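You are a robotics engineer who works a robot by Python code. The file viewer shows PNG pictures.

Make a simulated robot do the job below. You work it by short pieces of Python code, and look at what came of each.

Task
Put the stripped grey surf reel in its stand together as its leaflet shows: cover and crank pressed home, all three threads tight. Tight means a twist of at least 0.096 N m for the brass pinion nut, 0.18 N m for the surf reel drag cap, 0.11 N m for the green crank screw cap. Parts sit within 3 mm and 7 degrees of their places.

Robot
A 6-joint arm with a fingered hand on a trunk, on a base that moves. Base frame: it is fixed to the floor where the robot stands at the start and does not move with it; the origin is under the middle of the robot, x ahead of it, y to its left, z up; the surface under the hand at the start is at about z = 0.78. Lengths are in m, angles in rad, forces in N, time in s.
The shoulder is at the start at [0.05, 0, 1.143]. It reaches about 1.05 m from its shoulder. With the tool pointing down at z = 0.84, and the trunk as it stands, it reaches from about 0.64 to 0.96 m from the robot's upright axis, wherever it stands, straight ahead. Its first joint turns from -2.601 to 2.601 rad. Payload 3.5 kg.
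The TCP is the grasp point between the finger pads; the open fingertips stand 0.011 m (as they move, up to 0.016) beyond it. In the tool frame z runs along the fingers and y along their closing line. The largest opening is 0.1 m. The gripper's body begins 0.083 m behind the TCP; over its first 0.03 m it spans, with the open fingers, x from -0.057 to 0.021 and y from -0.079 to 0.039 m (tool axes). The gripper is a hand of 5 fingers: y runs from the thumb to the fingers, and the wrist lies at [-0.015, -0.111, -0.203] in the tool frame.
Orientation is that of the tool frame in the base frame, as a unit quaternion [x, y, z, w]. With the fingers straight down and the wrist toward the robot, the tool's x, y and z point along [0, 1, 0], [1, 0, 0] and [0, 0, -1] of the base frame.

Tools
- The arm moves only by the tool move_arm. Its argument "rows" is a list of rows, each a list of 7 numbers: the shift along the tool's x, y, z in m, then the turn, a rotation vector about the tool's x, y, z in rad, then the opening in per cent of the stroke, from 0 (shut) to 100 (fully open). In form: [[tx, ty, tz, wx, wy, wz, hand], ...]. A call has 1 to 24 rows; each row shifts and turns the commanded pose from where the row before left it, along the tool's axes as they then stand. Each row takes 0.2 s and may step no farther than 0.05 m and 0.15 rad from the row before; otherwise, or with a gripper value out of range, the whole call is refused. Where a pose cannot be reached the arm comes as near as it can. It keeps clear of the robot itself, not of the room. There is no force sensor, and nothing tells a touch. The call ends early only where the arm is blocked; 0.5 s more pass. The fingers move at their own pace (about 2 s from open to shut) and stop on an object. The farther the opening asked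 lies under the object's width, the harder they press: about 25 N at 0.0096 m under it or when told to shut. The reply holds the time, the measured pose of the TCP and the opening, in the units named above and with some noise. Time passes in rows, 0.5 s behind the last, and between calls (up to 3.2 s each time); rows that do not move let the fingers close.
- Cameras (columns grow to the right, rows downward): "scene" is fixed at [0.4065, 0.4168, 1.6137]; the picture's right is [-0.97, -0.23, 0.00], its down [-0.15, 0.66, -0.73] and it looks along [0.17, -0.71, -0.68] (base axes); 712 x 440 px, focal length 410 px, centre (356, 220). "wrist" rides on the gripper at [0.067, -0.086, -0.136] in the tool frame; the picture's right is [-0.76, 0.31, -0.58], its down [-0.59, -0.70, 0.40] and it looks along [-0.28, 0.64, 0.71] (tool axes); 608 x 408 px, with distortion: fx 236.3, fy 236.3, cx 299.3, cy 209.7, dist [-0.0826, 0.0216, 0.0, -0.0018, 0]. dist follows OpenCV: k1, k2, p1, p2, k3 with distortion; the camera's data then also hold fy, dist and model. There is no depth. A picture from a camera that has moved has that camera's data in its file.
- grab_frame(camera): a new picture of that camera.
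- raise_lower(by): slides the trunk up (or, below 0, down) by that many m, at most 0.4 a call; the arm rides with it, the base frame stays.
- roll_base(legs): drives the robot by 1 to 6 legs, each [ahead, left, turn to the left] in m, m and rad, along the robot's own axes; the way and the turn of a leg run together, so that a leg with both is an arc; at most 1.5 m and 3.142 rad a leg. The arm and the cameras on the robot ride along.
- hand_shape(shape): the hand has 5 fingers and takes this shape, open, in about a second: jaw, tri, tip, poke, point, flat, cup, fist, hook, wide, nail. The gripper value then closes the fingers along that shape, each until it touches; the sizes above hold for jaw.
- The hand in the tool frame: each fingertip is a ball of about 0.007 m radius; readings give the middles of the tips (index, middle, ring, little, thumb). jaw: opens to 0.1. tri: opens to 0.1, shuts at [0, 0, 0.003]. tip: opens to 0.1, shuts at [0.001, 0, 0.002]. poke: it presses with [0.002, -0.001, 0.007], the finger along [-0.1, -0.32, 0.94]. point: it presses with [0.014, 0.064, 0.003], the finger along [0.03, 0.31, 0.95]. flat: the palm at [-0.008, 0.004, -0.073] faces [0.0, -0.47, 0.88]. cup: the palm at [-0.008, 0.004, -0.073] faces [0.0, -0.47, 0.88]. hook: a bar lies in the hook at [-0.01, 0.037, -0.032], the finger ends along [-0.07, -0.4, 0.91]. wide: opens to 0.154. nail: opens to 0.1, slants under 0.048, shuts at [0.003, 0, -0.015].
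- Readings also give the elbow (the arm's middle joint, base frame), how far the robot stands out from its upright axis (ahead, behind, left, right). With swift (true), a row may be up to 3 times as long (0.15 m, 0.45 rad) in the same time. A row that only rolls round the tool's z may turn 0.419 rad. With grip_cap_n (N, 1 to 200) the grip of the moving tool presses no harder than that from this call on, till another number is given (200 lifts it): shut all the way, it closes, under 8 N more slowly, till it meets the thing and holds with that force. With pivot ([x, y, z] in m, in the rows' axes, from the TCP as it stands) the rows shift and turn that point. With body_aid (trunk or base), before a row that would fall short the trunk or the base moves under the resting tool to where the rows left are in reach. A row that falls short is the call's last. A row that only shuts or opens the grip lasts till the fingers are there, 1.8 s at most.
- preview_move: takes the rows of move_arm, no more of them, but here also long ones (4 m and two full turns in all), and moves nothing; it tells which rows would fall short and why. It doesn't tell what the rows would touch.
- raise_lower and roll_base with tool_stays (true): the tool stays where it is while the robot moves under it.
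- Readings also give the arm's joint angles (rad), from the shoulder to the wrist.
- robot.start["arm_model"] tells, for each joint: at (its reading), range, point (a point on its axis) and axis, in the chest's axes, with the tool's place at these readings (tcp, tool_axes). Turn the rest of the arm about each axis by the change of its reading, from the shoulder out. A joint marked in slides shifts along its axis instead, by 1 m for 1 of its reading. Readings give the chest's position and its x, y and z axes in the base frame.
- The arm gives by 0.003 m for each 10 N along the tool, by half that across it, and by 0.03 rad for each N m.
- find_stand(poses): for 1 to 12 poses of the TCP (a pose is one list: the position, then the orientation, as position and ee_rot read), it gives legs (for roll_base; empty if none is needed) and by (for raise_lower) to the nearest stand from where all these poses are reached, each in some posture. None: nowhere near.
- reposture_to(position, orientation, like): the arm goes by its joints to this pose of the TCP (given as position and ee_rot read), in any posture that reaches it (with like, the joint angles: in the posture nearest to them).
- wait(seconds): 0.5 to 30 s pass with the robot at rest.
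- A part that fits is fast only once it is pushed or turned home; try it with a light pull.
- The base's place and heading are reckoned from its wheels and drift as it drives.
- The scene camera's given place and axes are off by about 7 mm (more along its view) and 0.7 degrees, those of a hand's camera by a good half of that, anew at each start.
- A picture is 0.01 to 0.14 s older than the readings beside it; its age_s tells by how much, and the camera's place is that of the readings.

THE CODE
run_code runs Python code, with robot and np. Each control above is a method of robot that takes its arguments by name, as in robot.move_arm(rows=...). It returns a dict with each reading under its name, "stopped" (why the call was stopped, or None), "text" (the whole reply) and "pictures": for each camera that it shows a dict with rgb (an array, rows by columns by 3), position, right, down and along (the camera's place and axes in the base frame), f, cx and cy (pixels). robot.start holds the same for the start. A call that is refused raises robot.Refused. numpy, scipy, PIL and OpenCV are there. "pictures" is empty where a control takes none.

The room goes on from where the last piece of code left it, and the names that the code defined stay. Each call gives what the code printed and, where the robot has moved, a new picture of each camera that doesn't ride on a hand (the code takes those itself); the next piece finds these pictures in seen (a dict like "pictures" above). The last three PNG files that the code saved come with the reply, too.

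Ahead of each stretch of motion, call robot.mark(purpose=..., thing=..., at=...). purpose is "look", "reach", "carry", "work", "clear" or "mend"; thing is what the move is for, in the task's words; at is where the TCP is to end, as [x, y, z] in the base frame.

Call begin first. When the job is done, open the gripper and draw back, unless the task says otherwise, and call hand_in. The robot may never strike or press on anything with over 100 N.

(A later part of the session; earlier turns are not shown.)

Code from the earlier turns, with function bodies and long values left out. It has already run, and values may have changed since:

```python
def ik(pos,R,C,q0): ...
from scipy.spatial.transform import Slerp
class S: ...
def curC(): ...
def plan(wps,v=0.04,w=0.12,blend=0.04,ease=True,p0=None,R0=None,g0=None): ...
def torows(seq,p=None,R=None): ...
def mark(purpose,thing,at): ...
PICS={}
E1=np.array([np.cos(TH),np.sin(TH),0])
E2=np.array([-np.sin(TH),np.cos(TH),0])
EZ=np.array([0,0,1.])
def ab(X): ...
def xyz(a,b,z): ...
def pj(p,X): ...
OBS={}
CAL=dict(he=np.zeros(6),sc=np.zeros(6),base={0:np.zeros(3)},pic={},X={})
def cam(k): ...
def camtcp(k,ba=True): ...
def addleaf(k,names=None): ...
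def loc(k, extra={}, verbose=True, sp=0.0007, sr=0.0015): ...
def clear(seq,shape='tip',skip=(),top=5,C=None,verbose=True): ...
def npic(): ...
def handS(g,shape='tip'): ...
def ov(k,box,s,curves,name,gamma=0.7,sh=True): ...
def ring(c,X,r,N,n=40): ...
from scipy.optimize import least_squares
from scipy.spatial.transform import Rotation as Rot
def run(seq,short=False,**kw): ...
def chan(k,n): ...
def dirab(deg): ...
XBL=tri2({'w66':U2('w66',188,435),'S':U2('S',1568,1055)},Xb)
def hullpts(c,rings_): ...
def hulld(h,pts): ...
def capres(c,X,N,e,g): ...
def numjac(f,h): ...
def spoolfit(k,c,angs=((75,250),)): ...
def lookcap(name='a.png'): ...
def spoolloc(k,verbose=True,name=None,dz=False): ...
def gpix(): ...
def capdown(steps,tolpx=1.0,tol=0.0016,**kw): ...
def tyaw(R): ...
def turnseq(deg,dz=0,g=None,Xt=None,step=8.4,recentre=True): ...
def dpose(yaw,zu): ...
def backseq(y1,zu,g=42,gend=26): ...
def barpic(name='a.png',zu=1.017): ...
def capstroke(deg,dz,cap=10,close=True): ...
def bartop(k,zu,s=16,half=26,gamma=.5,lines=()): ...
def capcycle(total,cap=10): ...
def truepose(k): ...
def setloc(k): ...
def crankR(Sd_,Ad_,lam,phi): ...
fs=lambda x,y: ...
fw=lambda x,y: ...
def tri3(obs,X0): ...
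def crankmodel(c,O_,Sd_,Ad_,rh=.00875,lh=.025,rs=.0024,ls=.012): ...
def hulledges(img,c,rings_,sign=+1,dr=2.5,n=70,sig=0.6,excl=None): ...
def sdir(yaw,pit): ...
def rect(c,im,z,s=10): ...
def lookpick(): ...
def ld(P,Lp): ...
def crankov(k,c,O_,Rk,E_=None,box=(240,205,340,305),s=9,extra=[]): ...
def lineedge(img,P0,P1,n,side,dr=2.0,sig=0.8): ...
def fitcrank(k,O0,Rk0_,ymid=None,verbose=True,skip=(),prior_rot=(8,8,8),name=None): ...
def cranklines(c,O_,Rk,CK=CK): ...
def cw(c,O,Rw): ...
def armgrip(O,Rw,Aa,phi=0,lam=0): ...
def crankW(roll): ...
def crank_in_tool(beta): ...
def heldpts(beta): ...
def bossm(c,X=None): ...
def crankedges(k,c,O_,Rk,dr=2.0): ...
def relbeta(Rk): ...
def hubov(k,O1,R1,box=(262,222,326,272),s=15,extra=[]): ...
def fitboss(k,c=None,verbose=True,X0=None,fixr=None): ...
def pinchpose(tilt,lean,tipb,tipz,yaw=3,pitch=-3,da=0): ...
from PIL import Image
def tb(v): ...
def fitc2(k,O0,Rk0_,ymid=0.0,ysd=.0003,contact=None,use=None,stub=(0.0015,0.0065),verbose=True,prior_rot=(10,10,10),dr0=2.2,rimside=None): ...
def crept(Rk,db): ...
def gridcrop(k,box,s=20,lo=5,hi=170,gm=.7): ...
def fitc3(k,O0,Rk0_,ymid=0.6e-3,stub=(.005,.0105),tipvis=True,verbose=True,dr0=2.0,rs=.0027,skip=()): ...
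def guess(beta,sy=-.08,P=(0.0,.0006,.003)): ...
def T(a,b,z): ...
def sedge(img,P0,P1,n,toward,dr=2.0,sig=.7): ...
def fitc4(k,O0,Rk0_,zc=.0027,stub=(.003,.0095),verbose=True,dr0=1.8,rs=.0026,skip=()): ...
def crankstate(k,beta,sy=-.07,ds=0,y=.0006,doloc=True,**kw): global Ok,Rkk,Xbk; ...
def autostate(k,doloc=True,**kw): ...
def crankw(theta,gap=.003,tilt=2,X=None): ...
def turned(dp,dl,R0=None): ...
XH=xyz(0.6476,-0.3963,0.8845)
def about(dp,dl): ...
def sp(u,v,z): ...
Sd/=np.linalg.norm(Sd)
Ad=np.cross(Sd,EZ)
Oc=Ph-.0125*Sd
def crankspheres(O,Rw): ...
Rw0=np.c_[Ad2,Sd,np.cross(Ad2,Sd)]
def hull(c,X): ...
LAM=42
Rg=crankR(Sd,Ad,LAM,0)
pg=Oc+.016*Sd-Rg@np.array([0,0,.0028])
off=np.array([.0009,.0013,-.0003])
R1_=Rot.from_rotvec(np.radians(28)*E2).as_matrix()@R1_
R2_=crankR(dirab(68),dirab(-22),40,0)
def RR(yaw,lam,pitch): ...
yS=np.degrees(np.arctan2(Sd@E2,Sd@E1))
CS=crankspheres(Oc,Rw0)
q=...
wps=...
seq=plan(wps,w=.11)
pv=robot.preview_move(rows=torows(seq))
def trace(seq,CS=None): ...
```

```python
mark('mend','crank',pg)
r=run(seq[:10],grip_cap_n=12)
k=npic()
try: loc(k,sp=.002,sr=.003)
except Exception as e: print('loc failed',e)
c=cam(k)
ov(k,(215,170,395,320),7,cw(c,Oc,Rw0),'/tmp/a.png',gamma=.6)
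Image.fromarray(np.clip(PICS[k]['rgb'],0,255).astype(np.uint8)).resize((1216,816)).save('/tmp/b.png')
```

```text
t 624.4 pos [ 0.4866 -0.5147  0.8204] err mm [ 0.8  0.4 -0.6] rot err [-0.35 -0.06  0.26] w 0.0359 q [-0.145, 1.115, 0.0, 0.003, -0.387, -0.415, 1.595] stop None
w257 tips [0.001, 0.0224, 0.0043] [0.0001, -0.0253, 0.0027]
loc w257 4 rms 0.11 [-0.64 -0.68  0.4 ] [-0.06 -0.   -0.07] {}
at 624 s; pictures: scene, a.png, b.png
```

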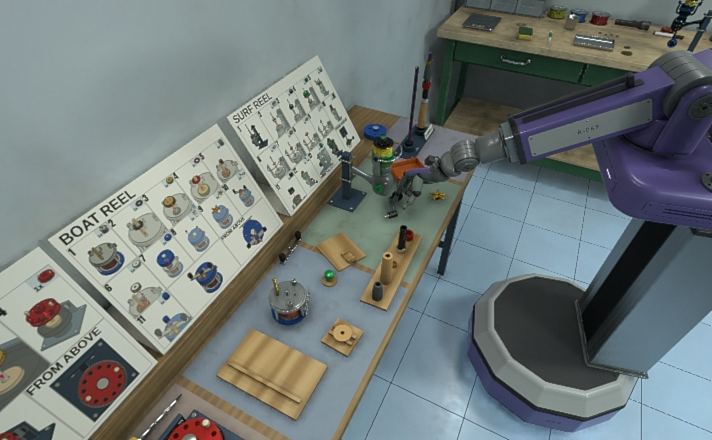

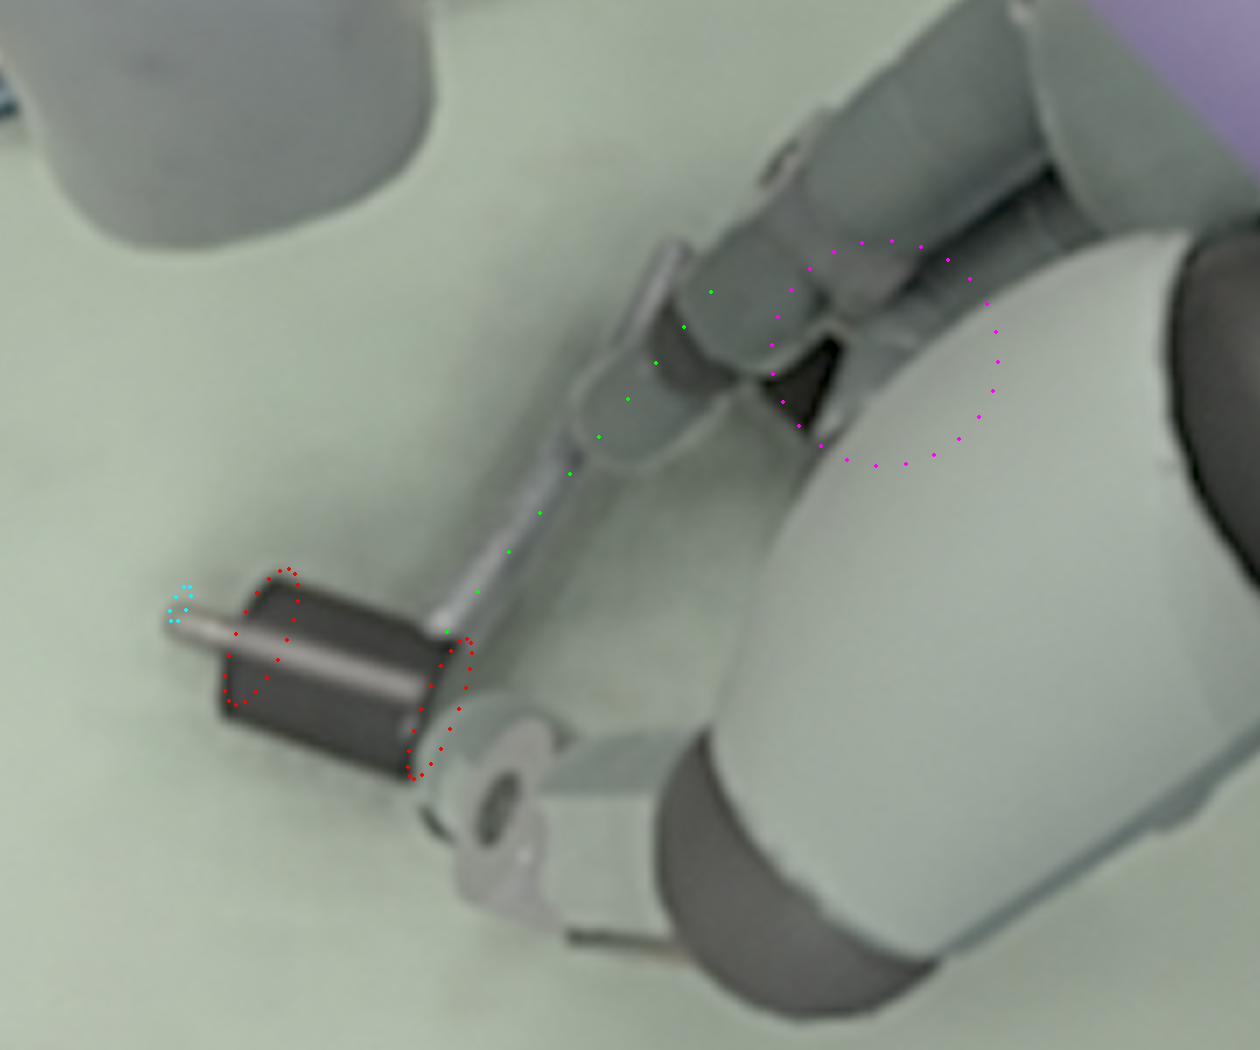

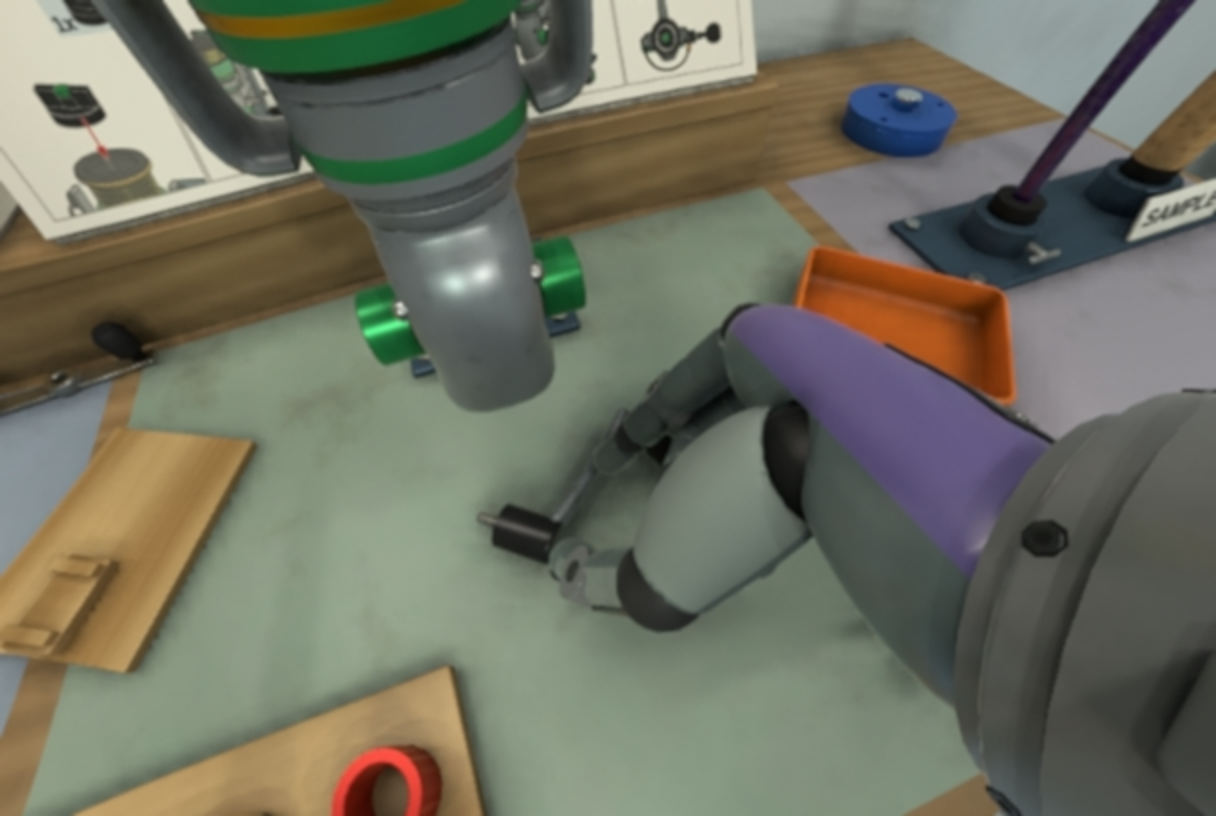

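```python
k='w257'; c=cam(k)
gl=np.clip(PICS[k]['rgb'],0,255).astype(np.float32).mean(2)
def fitlying(k,O0,y0,zfix=.788,excl=None,c=None):
    c=c or cam(k); gl=np.clip(PICS[k]['rgb'],0,255).astype(np.float32).mean(2); x=np.array([0,0,0,0.])
    def rr(x):
        Sx=dirab(y0+x[2]); O=O0+T(x[0],x[1],0); O[2]=zfix+x[3]*1e-3; return O,Sx,[(O,.009,Sx),(O+.025*Sx,.009,Sx)]
    for it in range(4):
        O,Sx,R3_=rr(x); us=pj(c,(O+.027*Sx)[None])[0]; ua=pj(c,(O+.003*Sx+.009*np.cross(Sx,EZ))[None])[0]
        e=hulledges(gl,c,R3_,sign=+1,dr=2.8 if it<2 else 1.5,n=80,excl=lambda p:np.linalg.norm(p-us)<5.5 or np.linalg.norm(p-ua)<5 or (excl is not None and excl(p)))
        f=lambda x:np.r_[hulld(hullpts(c,rr(x)[2]),e),x[3]*2]
        s=least_squares(f,x,jac=numjac(f,np.array([.05,.05,.2,.05])),loss='soft_l1',f_scale=.3); x=s.x
    O,Sx,_=rr(x); print(k,'O',ab(O).round(4),'yaw %.1f'%(y0+x[2]),'rms %.2f'%s.fun.std(),'mean %.2f'%s.fun.mean(),len(e)); return O,y0+x[2],e
Oc2,yS2,e=fitlying(k,Oc,yS)
Sd=dirab(yS2); Ad=np.cross(Sd,EZ); Ad2=Ad*np.cos(np.radians(5))+EZ*np.sin(np.radians(5)); Rw0=np.c_[Ad2,Sd,np.cross(Ad2,Sd)]
ov(k,(215,170,395,320),7,cw(c,Oc2,Rw0)+[e],'/tmp/a.png',gamma=.6)
ov(k,(170,105,300,195),10,[np.vstack([ring(c,X,.011,E2,40),ring(c,X+sg*.012*E2,.011,E2,20)]) for X,sg in ((XH,1),(XBL,-1))],'/tmp/b.png',gamma=.6)
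p_,R_=camtcp(k); print('cmd-true',(tb(S.p-p_)*1e3).round(1),'rep-true',(tb(PICS[k]['tcp']-p_)*1e3).round(1))
```

```text
w257 O [ 0.5982 -0.3612  0.788 ] yaw 49.4 rms 0.65 mean 0.14 55
cmd-true [-0.6  1.2  0.9] rep-true [0.1 1.8 0.2]
at 624 s; pictures: a.png, b.png
```

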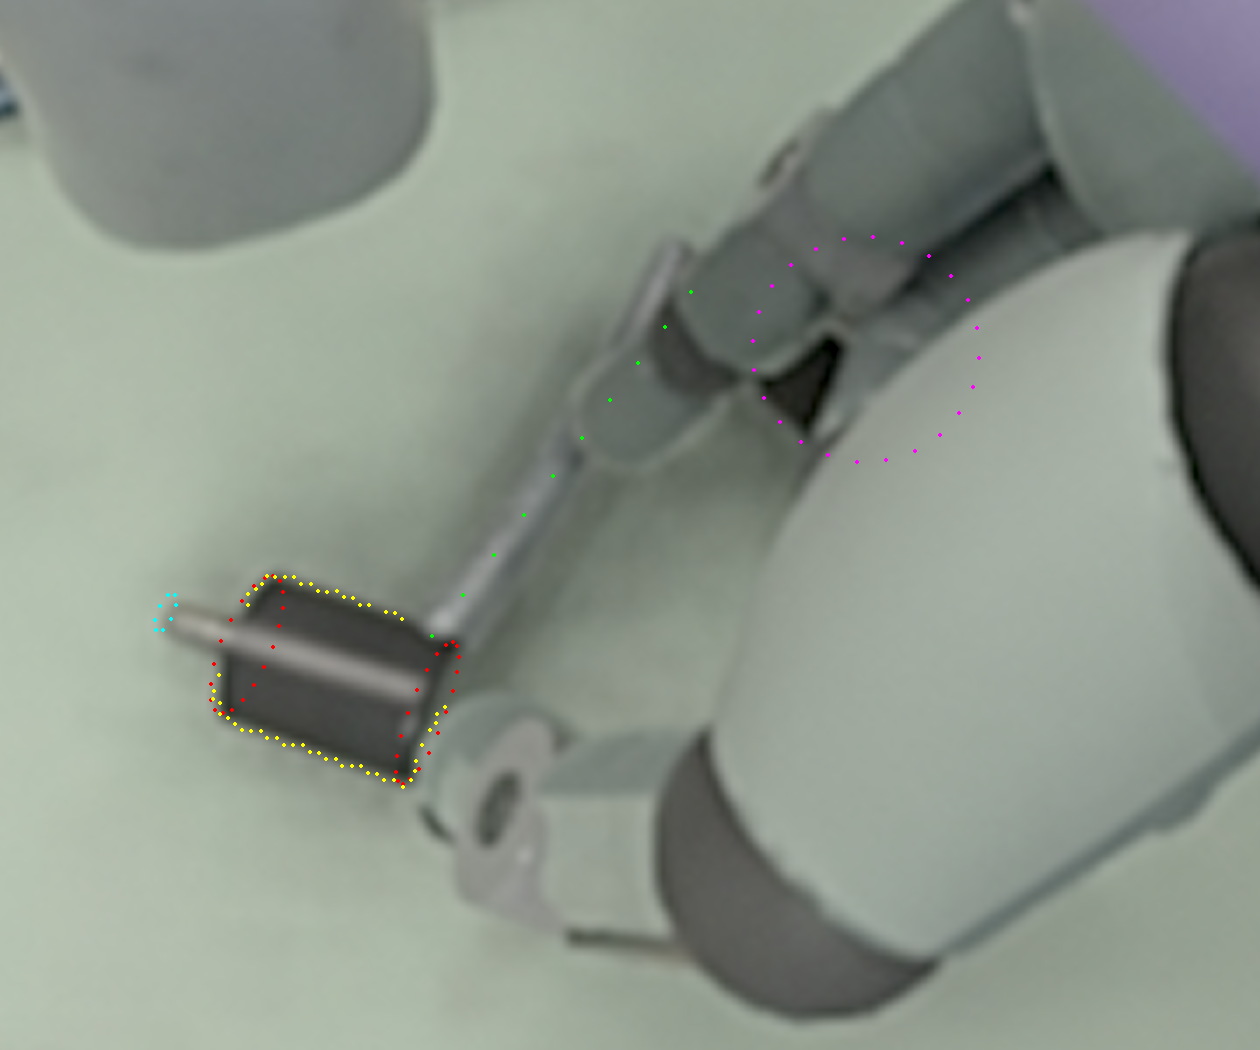

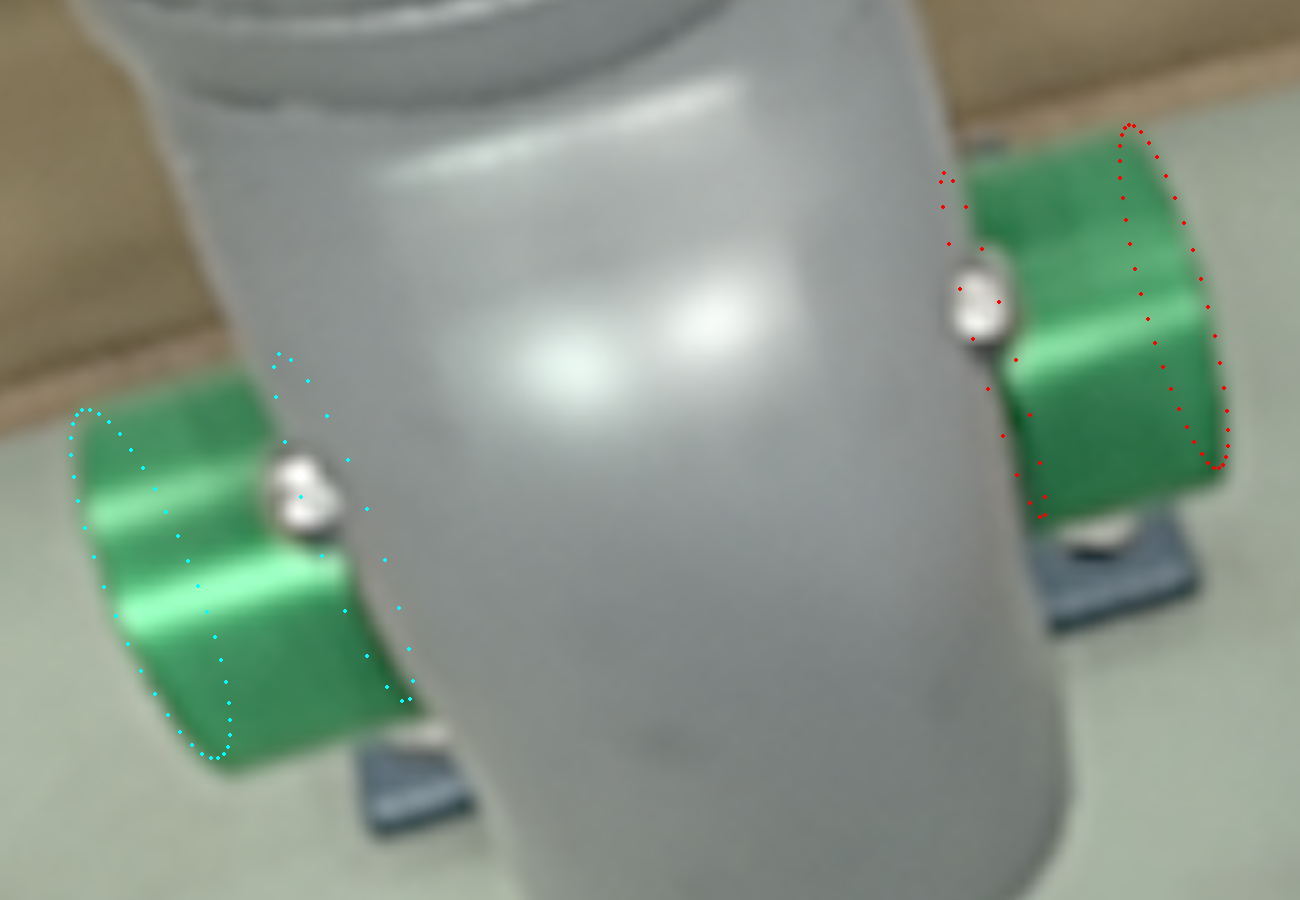

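```python
Rg=RR(yS2,LAM,0); pinw=Oc2+.0160*Sd; pinw[2]=.7880
pg=pinw-Rg@np.array([0,0,.0030]); off=T(-.2,1.3,.5)
wps=[(pg-.020*Rg[:,2]+.002*EZ+off,RR(yS2,LAM-1,3),33,.014),(pg+off,Rg,30,.007)]
seq=plan(wps,w=.08,blend=.01); CS=crankspheres(Oc2,Rw0); trace([(p-off,R,g) for p,R,g in seq],CS)
pv=robot.preview_move(rows=torows(seq)); print(pv['text'][:100])
if 'every row is in reach' in pv['text']:
    r=run(seq); k=npic()
    try: loc(k,sp=.002,sr=.003)
    except Exception as e: print('loc failed',e)
    c=cam(k); p_,R_=camtcp(k); print('cmd-true',(tb(S.p-p_)*1e3).round(1),'rep-true',(tb(PICS[k]['tcp']-p_)*1e3).round(1))
    ov(k,(245,195,355,285),11,cw(c,Oc2,Rw0),'/tmp/a.png',gamma=.6)
    Image.fromarray(np.clip(PICS[k]['rgb'],0,255).astype(np.uint8)).resize((1216,816)).save('/tmp/b.png')
```

```text
[-0.16  1.1   0.    0.   -0.52 -0.39  1.74] 0.0 11 ('index', 'arm') body 16 index
[-0.21  1.07  0.    0.01 -0.79 -0.38  2.04] 0.0 6 ('index', 'arm') body 11 index
[-0.25  1.04  0.    0.02 -1.05 -0.39  2.32] 0.0 2 ('index', 'arm') body 8 index
[-0.26  1.03  0.    0.02 -1.11 -0.4   2.38] 0.0 1 ('index', 'arm') body 6 index
[-0.26  1.02  0.    0.03 -1.17 -0.4   2.44] 0.0 1 ('index', 'arm') body 5 index
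[-0.27  1.01  0.    0.03 -1.23 -0.41  2.5 ] 0.0 1 ('index', 'arm') table 3 index
[-0.27  1.01  0.    0.03 -1.26 -0.41  2.52] 0.0 2 ('index', 'arm') table 2 index
every row is in reach
fingertips at the last pose, as now bent (base frame): [[0.514, -0.501, 0.789]
t 626.2 pos [ 0.503  -0.4859  0.7922] err mm [-1.6 -0.1  1.5] rot err [-0.15 -0.02  0.09] w 0.0282 q [-0.279, 1.011, 0.0, 0.031, -1.255, -0.417, 2.519] stop None
w258 tips [-0.0004, 0.0226, 0.0042] [0.0013, -0.022, 0.0031]
loc w258 11 rms 0.13 [-0.51 -0.32 -1.08] [-0.09 -0.24 -0.06] {}
cmd-true [1.1 1.5 0.5] rep-true [-0.4  1.1  2. ]
at 626 s; pictures: scene, a.png, b.png
```

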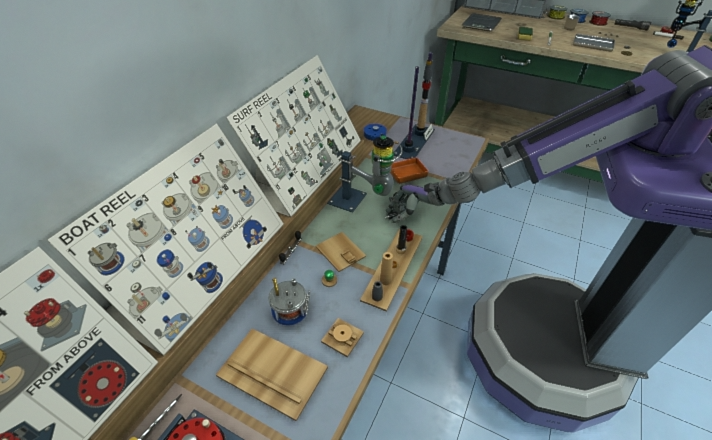

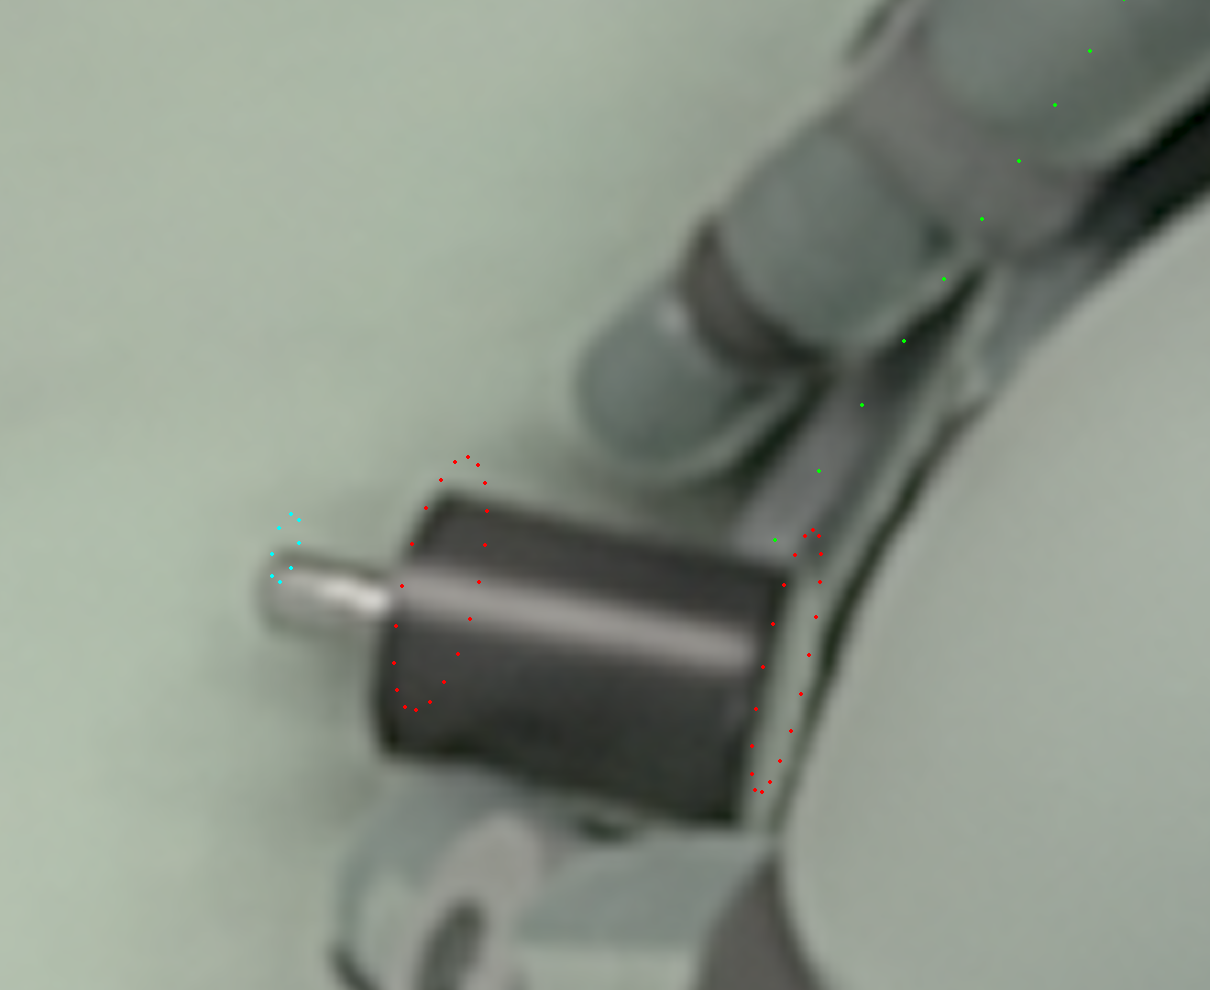

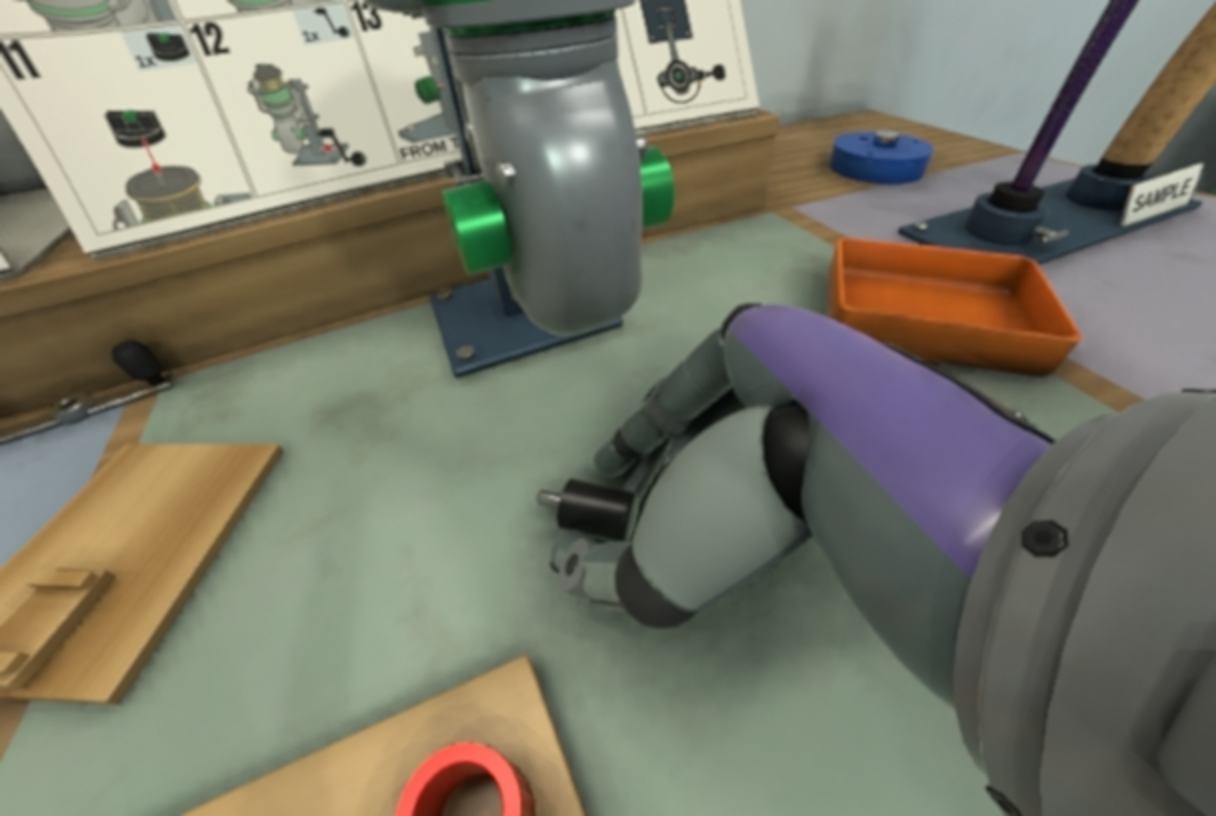

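```python
k='w258'; c=cam(k)
Oc3,yS3,e=fitlying(k,Oc2-.0025*Ad+.001*Sd,yS2,excl=lambda p:p[1]>262.5)
p_,R_=camtcp(k); Sd3=dirab(yS3)
print('shift A,S',(Oc3-Oc2)@Ad*1e3,(Oc3-Oc2)@Sd*1e3,'tcp',ab(p_))
Ot=R_.T@(Oc3-p_); St=R_.T@Sd3; print('O tool',Ot*1e3,'S tool',St)
for nm,i in (('index',0),('thumb',4)):
    w_=p_+R_@PICS[k]['tips'][i]; print(nm,'s %.1f A %.1f z %.4f'%((w_-Oc3)@Sd3*1e3,(w_-Oc3)@np.cross(Sd3,EZ)*1e3,w_[2]))
ov(k,(210,60,350,150),10,[np.vstack([ring(c,X,.011,E2,40),ring(c,X+sg*.012*E2,.011,E2,20)]) for X,sg in ((XH,1),(XBL,-1))],'/tmp/b.png',gamma=.6)
Ad3=np.cross(Sd3,EZ); A3=Ad3*np.cos(np.radians(5))+EZ*np.sin(np.radians(5)); Rw3=np.c_[A3,Sd3,np.cross(A3,Sd3)]
ov(k,(245,195,355,285),11,cw(c,Oc3,Rw3)+[e],'/tmp/a.png',gamma=.6)
```

```text
w258 O [ 0.5974 -0.3589  0.7877] yaw 51.6 rms 0.48 mean -0.34 32
shift A,S -2.1804188115423266 1.2349562422619687 tcp [ 0.606  -0.3508  0.7902]
O tool [-10.4237  -1.3535  -5.9737] S tool [ 0.7431 -0.0411  0.6679]
index s 13.3 A 24.5 z 0.7870
thumb s 15.6 A -20.0 z 0.7886
at 626 s; pictures: b.png, a.png
```

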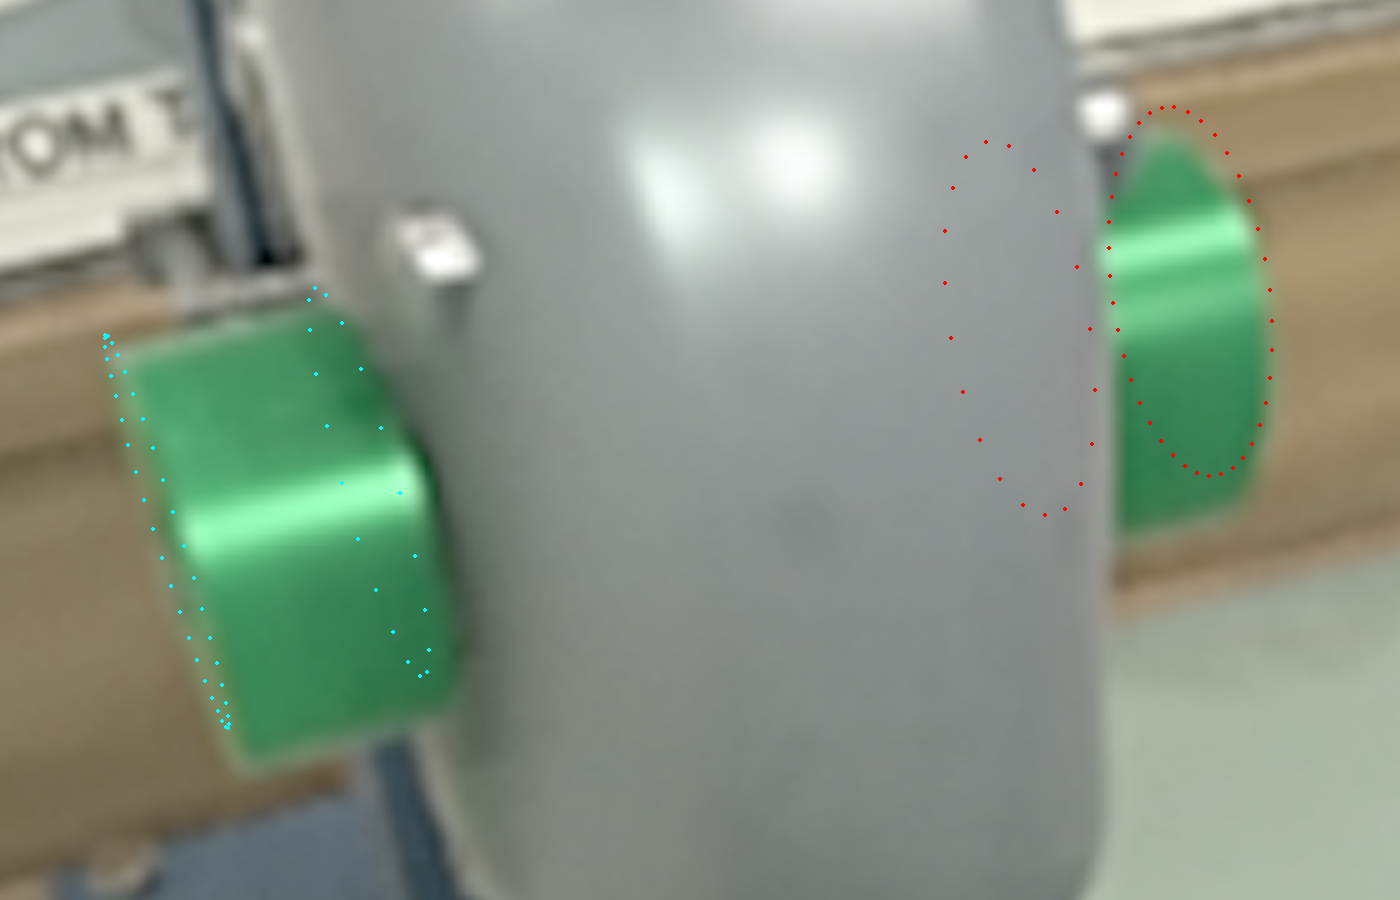

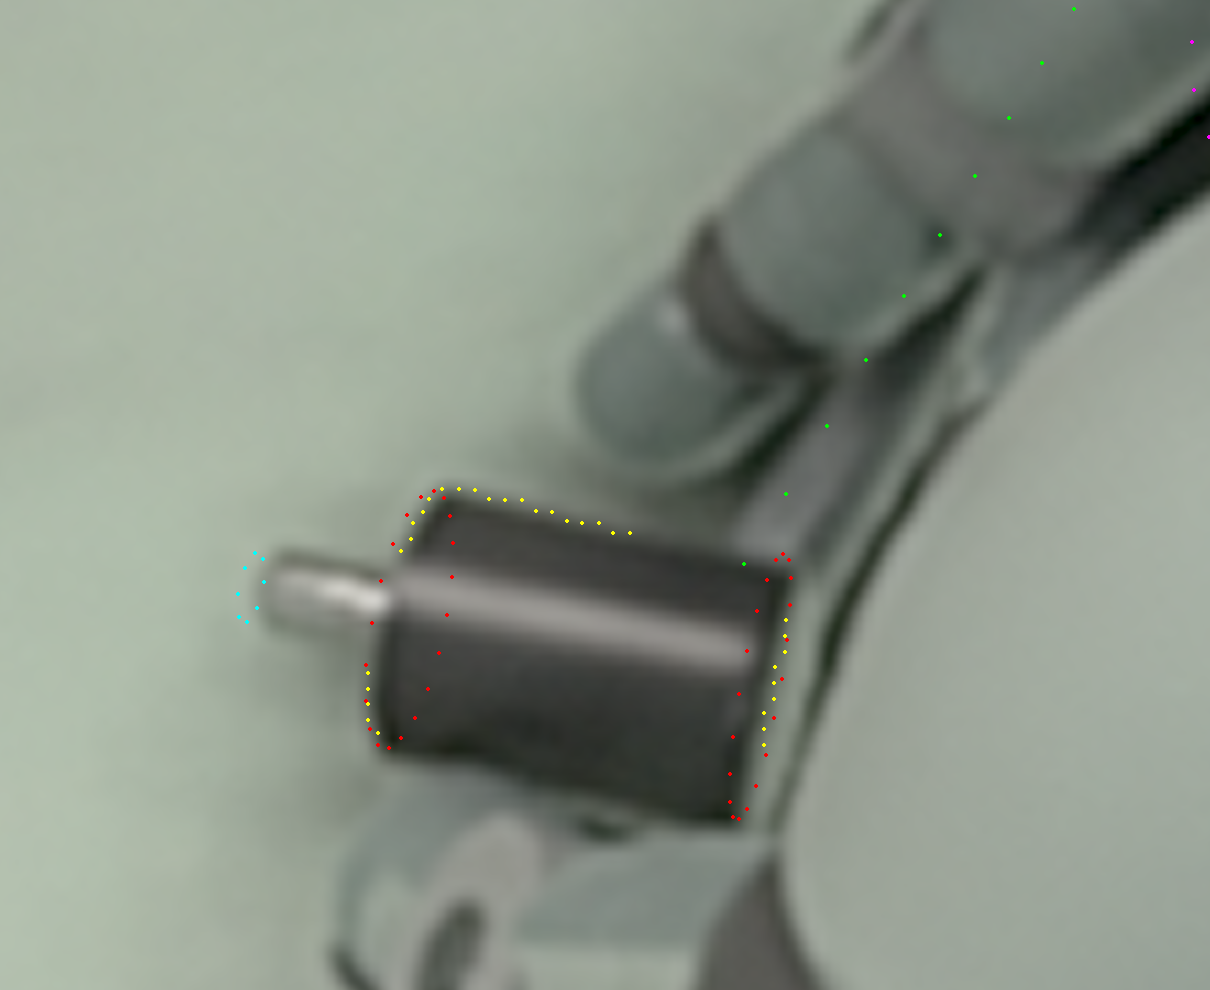

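```python
XH=xyz(0.6476,-0.3963,0.8842); RBOSS=.0112
def bossedges(k,c,X,sg,dr=3.5):
    rr=[(X,RBOSS,E2),(X+sg*.009*E2,RBOSS,E2)]; im=np.clip(PICS[k]['rgb'],0,255).astype(np.float32); g=chan(k,'gr')
    uin=pj(c,(X+sg*.0085*E2)[None])[0]; d=pj(c,X[None])[0]-uin; d/=np.linalg.norm(d)
    e=hulledges(g,c,rr,sign=-1,dr=dr,n=80,sig=.7,excl=lambda p:(p-uin)@d<3.0)
    return rr,e
def loc2(k,which='RL',sp=.002,sr=.003,verbose=True,excl=None,leaf=True):
    ob={}
    if leaf:
        addleaf(k); ob={nm:OBS[nm][k] for nm in OBS if k in OBS[nm] and nm in CAL['X']}
        for nm in list(OBS):
            if nm[0] in 'LM': OBS[nm].pop(k,None)
    X=np.array([CAL['X'][nm] for nm in ob]).reshape(-1,3); uv=np.array(list(ob.values())).reshape(-1,2); x=np.array(CAL['pic'].get(k,np.zeros(6)),float)
    for it in range(4):
        CAL['pic'][k]=x; c=cam(k); B=[bossedges(k,c,*z,dr=4 if it<2 else 1.8) for n,z in (('R',(XH,1)),('L',(XBL,-1))) if n in which]
        if excl: B=[(rr,np.array([p for p in e if not excl(p)])) for rr,e in B]
        def f(x):
            CAL['pic'][k]=x; c=cam(k)
            return np.r_[((pj(c,X)-uv)/.25).ravel() if len(X) else [],np.concatenate([hulld(hullpts(c,rr),e)/.6 for rr,e in B]),x[:3]/sp,x[3:]/sr]
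        s=least_squares(f,x,jac=numjac(f,np.array([5e-5]*3+[2e-4]*3)),loss='soft_l1',x_scale=.001); x=s.x
    f(x); p_,R_=camtcp(k); n=2*len(X)
    if verbose: print('loc2',k,len(X),'leaf rms %.2f'%(np.sqrt((s.fun[:n]**2).mean())*.25 if n else 0),'boss rms %.2f mean %.2f'%(s.fun[n:-6].std()*.6,s.fun[n:-6].mean()*.6),[len(e) for rr,e in B],'cmd-true',(tb(PICS[k]['cp']-p_)*1e3).round(1),'rep-true',(tb(PICS[k]['tcp']-p_)*1e3).round(1),'rot',np.degrees(x[3:]).round(2))
    return B
for kk in ('w257','w258'):
    loc2(kk); O_,y_,e=fitlying(kk,Oc2,yS2,excl=(lambda p:p[1]>262.5) if kk=='w258' else None)
k='w258'; p_,R_=camtcp(k); Oc3,yS3=O_,y_; Sd3=dirab(yS3)
for nm,i in (('index',0),('thumb',4)):
    w_=p_+R_@PICS[k]['tips'][i]; print(nm,'s %.1f A %.1f z %.4f'%((w_-Oc3)@Sd3*1e3,(w_-Oc3)@np.cross(Sd3,EZ)*1e3,w_[2]))
```

```text
loc2 w257 4 leaf rms 0.19 boss rms 0.48 mean 0.04 [45, 45] cmd-true [ 0.1  1.2 -0.1] rep-true [ 0.8  1.8 -0.7] rot [-0.    0.18 -0.09]
w257 O [ 0.5975 -0.3614  0.7881] yaw 48.8 rms 0.64 mean 0.24 53
loc2 w258 12 leaf rms 0.27 boss rms 0.70 mean -0.05 [40, 42] cmd-true [ 2.8  0.9 -2.1] rep-true [ 1.3  0.5 -0.6] rot [ 0.02  0.34 -0.19]
w258 O [ 0.5966 -0.3583  0.7879] yaw 49.7 rms 0.40 mean -0.07 32
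index s 13.4 A 23.3 z 0.7894
thumb s 14.4 A -21.3 z 0.7913
at 626 s; pictures: none, as the robot has not moved
```

```python
LAM=38
Sd=dirab(yS3); Ad=np.cross(Sd,EZ); Ad2=Ad*np.cos(np.radians(5))+EZ*np.sin(np.radians(5)); Rw0=np.c_[Ad2,Sd,np.cross(Ad2,Sd)]; CS=crankspheres(Oc3,Rw0)
Rg=RR(yS3,LAM,0); pinw=Oc3+.0168*Sd; pinw[2]=.7880
pg=pinw-Rg@np.array([0,0,.0030]); off=T(.8,1.2,-.3)
Rm=Slerp([0,1],Rot.from_matrix([S.R,Rg]))([.3,.7]).as_matrix()
seq=[(p_+off+T(0,0,2.0),Rm[0],30),(pg+off+T(0,0,4.0),Rm[1],30),(pg+off+T(0,0,2.0),Rg,30),(pg+off,Rg,30)]
trace([(p-off,R,g) for p,R,g in seq],CS)
r=run(seq); k=npic(); loc2(k)
Oc4,yS4,e=fitlying(k,Oc3,yS3,excl=(lambda p:p[1]>261)); p_,R_=camtcp(k); Sd4=dirab(yS4)
for nm,i in (('index',0),('thumb',4)):
    w_=p_+R_@PICS[k]['tips'][i]; print(nm,'s %.1f A %.1f z %.4f'%((w_-Oc4)@Sd4*1e3,(w_-Oc4)@np.cross(Sd4,EZ)*1e3,w_[2]))
ov(k,(245,195,355,285),11,cw(cam(k),Oc4,Rw0)+[e],'/tmp/a.png',gamma=.6)
```

```text
[-0.28  1.02  0.    0.03 -1.2  -0.43  2.45] 0.0 2 ('index', 'arm') body 2 index
[-0.29  1.03  0.    0.03 -1.13 -0.45  2.37] 0.0 5 ('index', 'arm') body -3 index
[-0.29  1.04  0.    0.04 -1.1  -0.46  2.33] 0.0 4 ('index', 'arm') body -3 index
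[-0.29  1.03  0.    0.04 -1.11 -0.46  2.34] 0.0 3 ('index', 'arm') body -1 index
t 627.5 pos [ 0.5026 -0.4811  0.7923] err mm [-2.8  1.2  2.2] rot err [ 0.15  0.19 -0.22] w 0.0274 q [-0.293, 1.038, 0.0, 0.037, -1.089, -0.468, 2.327] stop None
w259 tips [-0.0004, 0.0226, 0.0042] [0.0013, -0.022, 0.0031]
loc2 w259 7 leaf rms 0.20 boss rms 0.61 mean 0.02 [35, 44] cmd-true [ 2.8  0.8 -2.7] rep-true [-0.2  1.3 -0.4] rot [-0.05  0.26 -0.16]
w259 O [ 0.5957 -0.3586  0.788 ] yaw 47.5 rms 0.34 mean 0.14 31
index s 17.7 A 20.6 z 0.7890
thumb s 16.8 A -24.0 z 0.7913
at 628 s; pictures: scene, a.png
```

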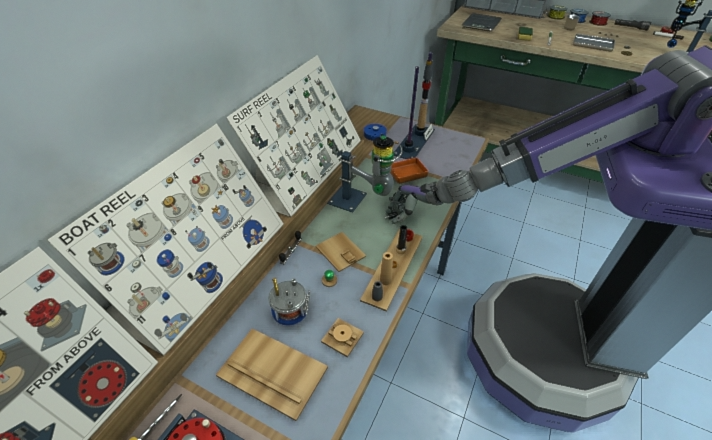

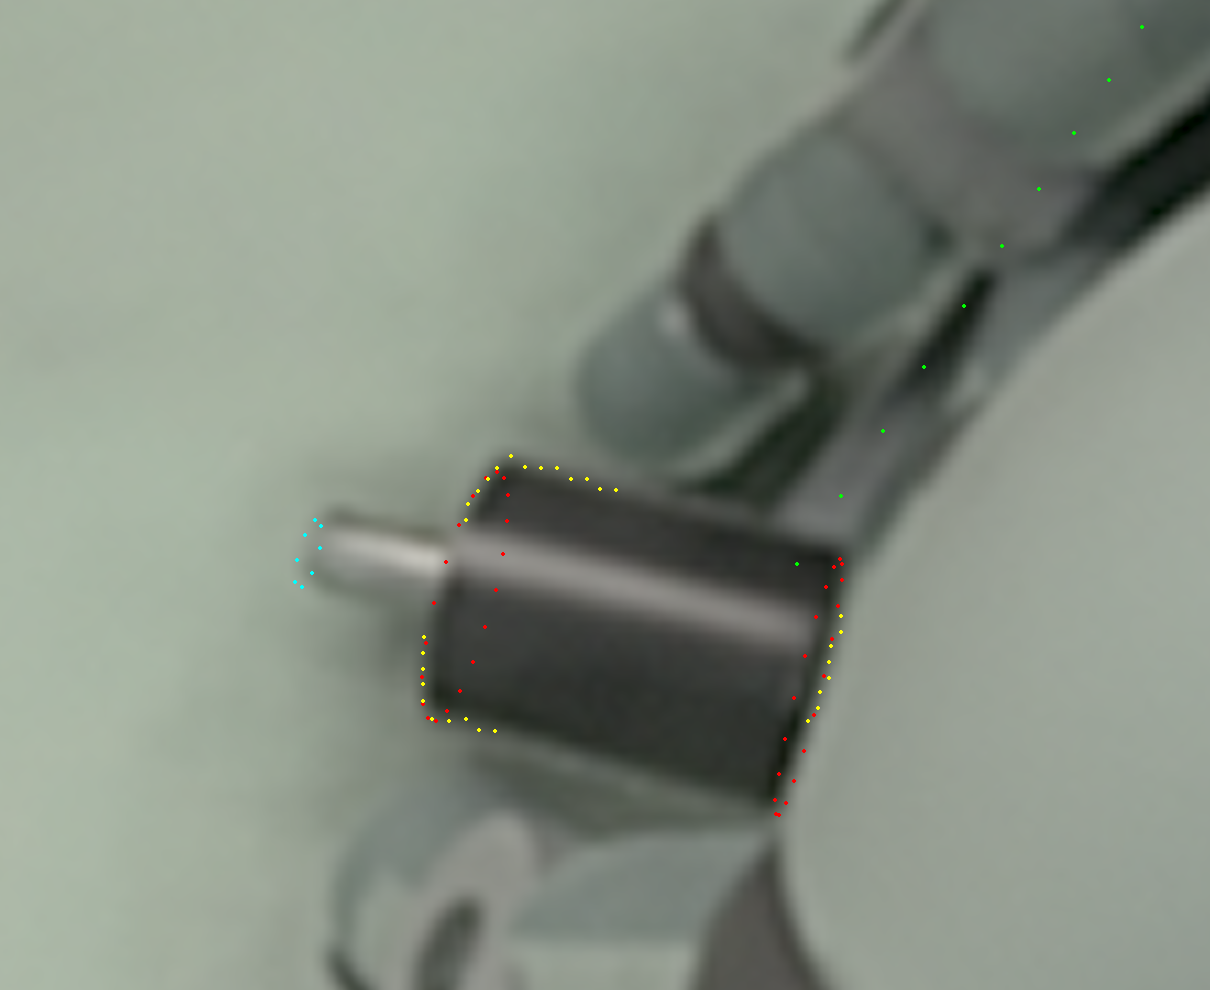

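```python
r=run([(S.p+T(1.2,-1.9,-2.0),S.R,30)]); k=npic(); loc2(k)
Oc4,yS4,e=fitlying(k,Oc4,yS4,excl=(lambda p:p[1]>261)); p_,R_=camtcp(k); Sd4=dirab(yS4)
for nm,i in (('index',0),('thumb',4)):
    w_=p_+R_@PICS[k]['tips'][i]; print(nm,'s %.1f A %.1f z %.4f'%((w_-Oc4)@Sd4*1e3,(w_-Oc4)@np.cross(Sd4,EZ)*1e3,w_[2]))
ov(k,(245,195,355,285),11,cw(cam(k),Oc4,Rw0)+[e],'/tmp/a.png',gamma=.6)
```

```text
t 628.3 pos [ 0.5043 -0.4836  0.7913] err mm [-1.8  0.8  3.2] rot err [0.02 0.22 0.13] w 0.0292 q [-0.288, 1.038, 0.0, 0.037, -1.091, -0.464, 2.32] stop None
w260 tips [-0.0004, 0.0226, 0.0042] [0.002, -0.0249, 0.0033]
loc2 w260 8 leaf rms 0.39 boss rms 0.88 mean -0.18 [36, 39] cmd-true [ 3.2  0.3 -4.4] rep-true [ 1.3  0.7 -1.1] rot [-0.02  0.2  -0.19]
w260 O [ 0.5955 -0.3581  0.788 ] yaw 47.0 rms 0.37 mean 0.12 28
index s 17.2 A 22.4 z 0.7888
thumb s 16.4 A -25.1 z 0.7912
at 628 s; pictures: scene, a.png
```

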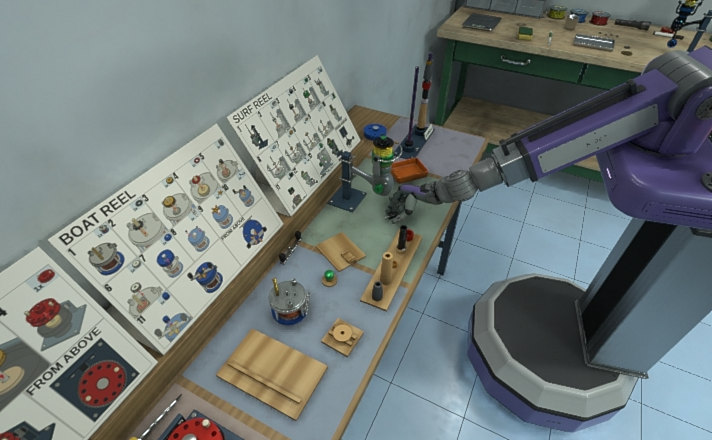

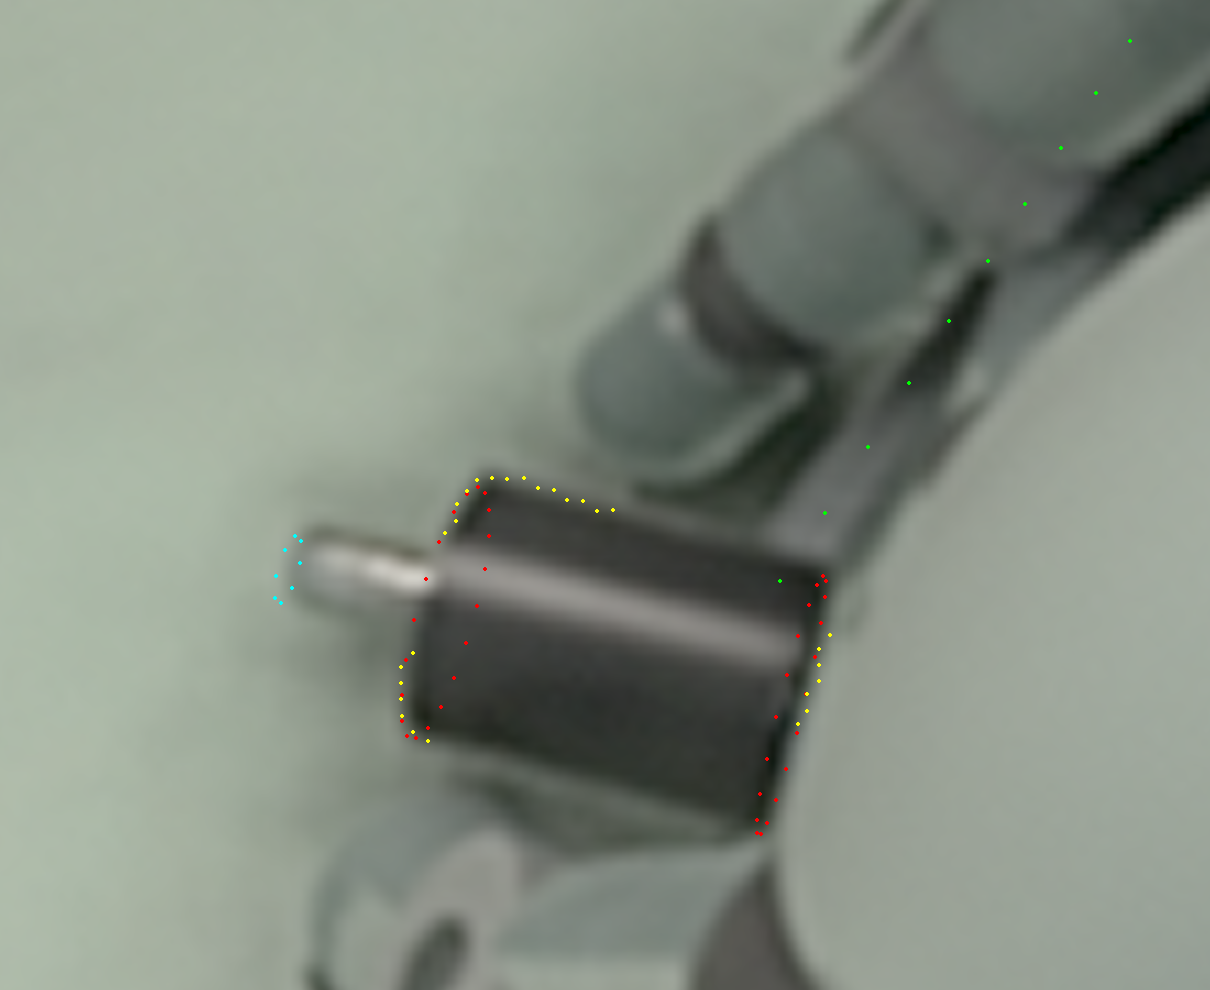

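```python
p1=S.p+T(-2.0,.3,4.4)
r=run([(p1,S.R,30),(p1,S.R,30),(p1,S.R,0)]+[(p1,S.R,0)]*5,grip_cap_n=18); k=npic(); loc2(k)
Oc5,yS5,e=fitlying(k,Oc4,yS4,excl=(lambda p:p[1]>252 and p[0]>281.5)); p_,R_=camtcp(k); Sd5=dirab(yS5)
for nm,i in (('index',0),('thumb',4)):
    w_=p_+R_@PICS[k]['tips'][i]; print(nm,'s %.1f A %.1f z %.4f'%((w_-Oc5)@Sd5*1e3,(w_-Oc5)@np.cross(Sd5,EZ)*1e3,w_[2]))
ov(k,(245,195,355,285),11,cw(cam(k),Oc5,Rw0)+[e],'/tmp/a.png',gamma=.6)
```

```text
t 631.4 pos [ 0.5042 -0.4836  0.7915] err mm [-0.  0. -1.] rot err [-0.23  0.07 -0.12] w 0.021 q [-0.291, 1.038, 0.0, 0.035, -1.1, -0.471, 2.328] stop None
w261 tips [0.0005, 0.0176, 0.0038] [0.0015, -0.0122, 0.0018]
loc2 w261 8 leaf rms 0.45 boss rms 0.96 mean -0.17 [36, 35] cmd-true [ 1.8  0.6 -0.7] rep-true [ 1.8  0.6 -1.7] rot [ 0.04  0.35 -0.21]
w261 O [ 0.6009 -0.3618  0.788 ] yaw 48.6 rms 0.27 mean -0.10 19
index s 15.7 A 11.0 z 0.7905
thumb s 14.9 A -18.8 z 0.7927
at 631 s; pictures: scene, a.png
```

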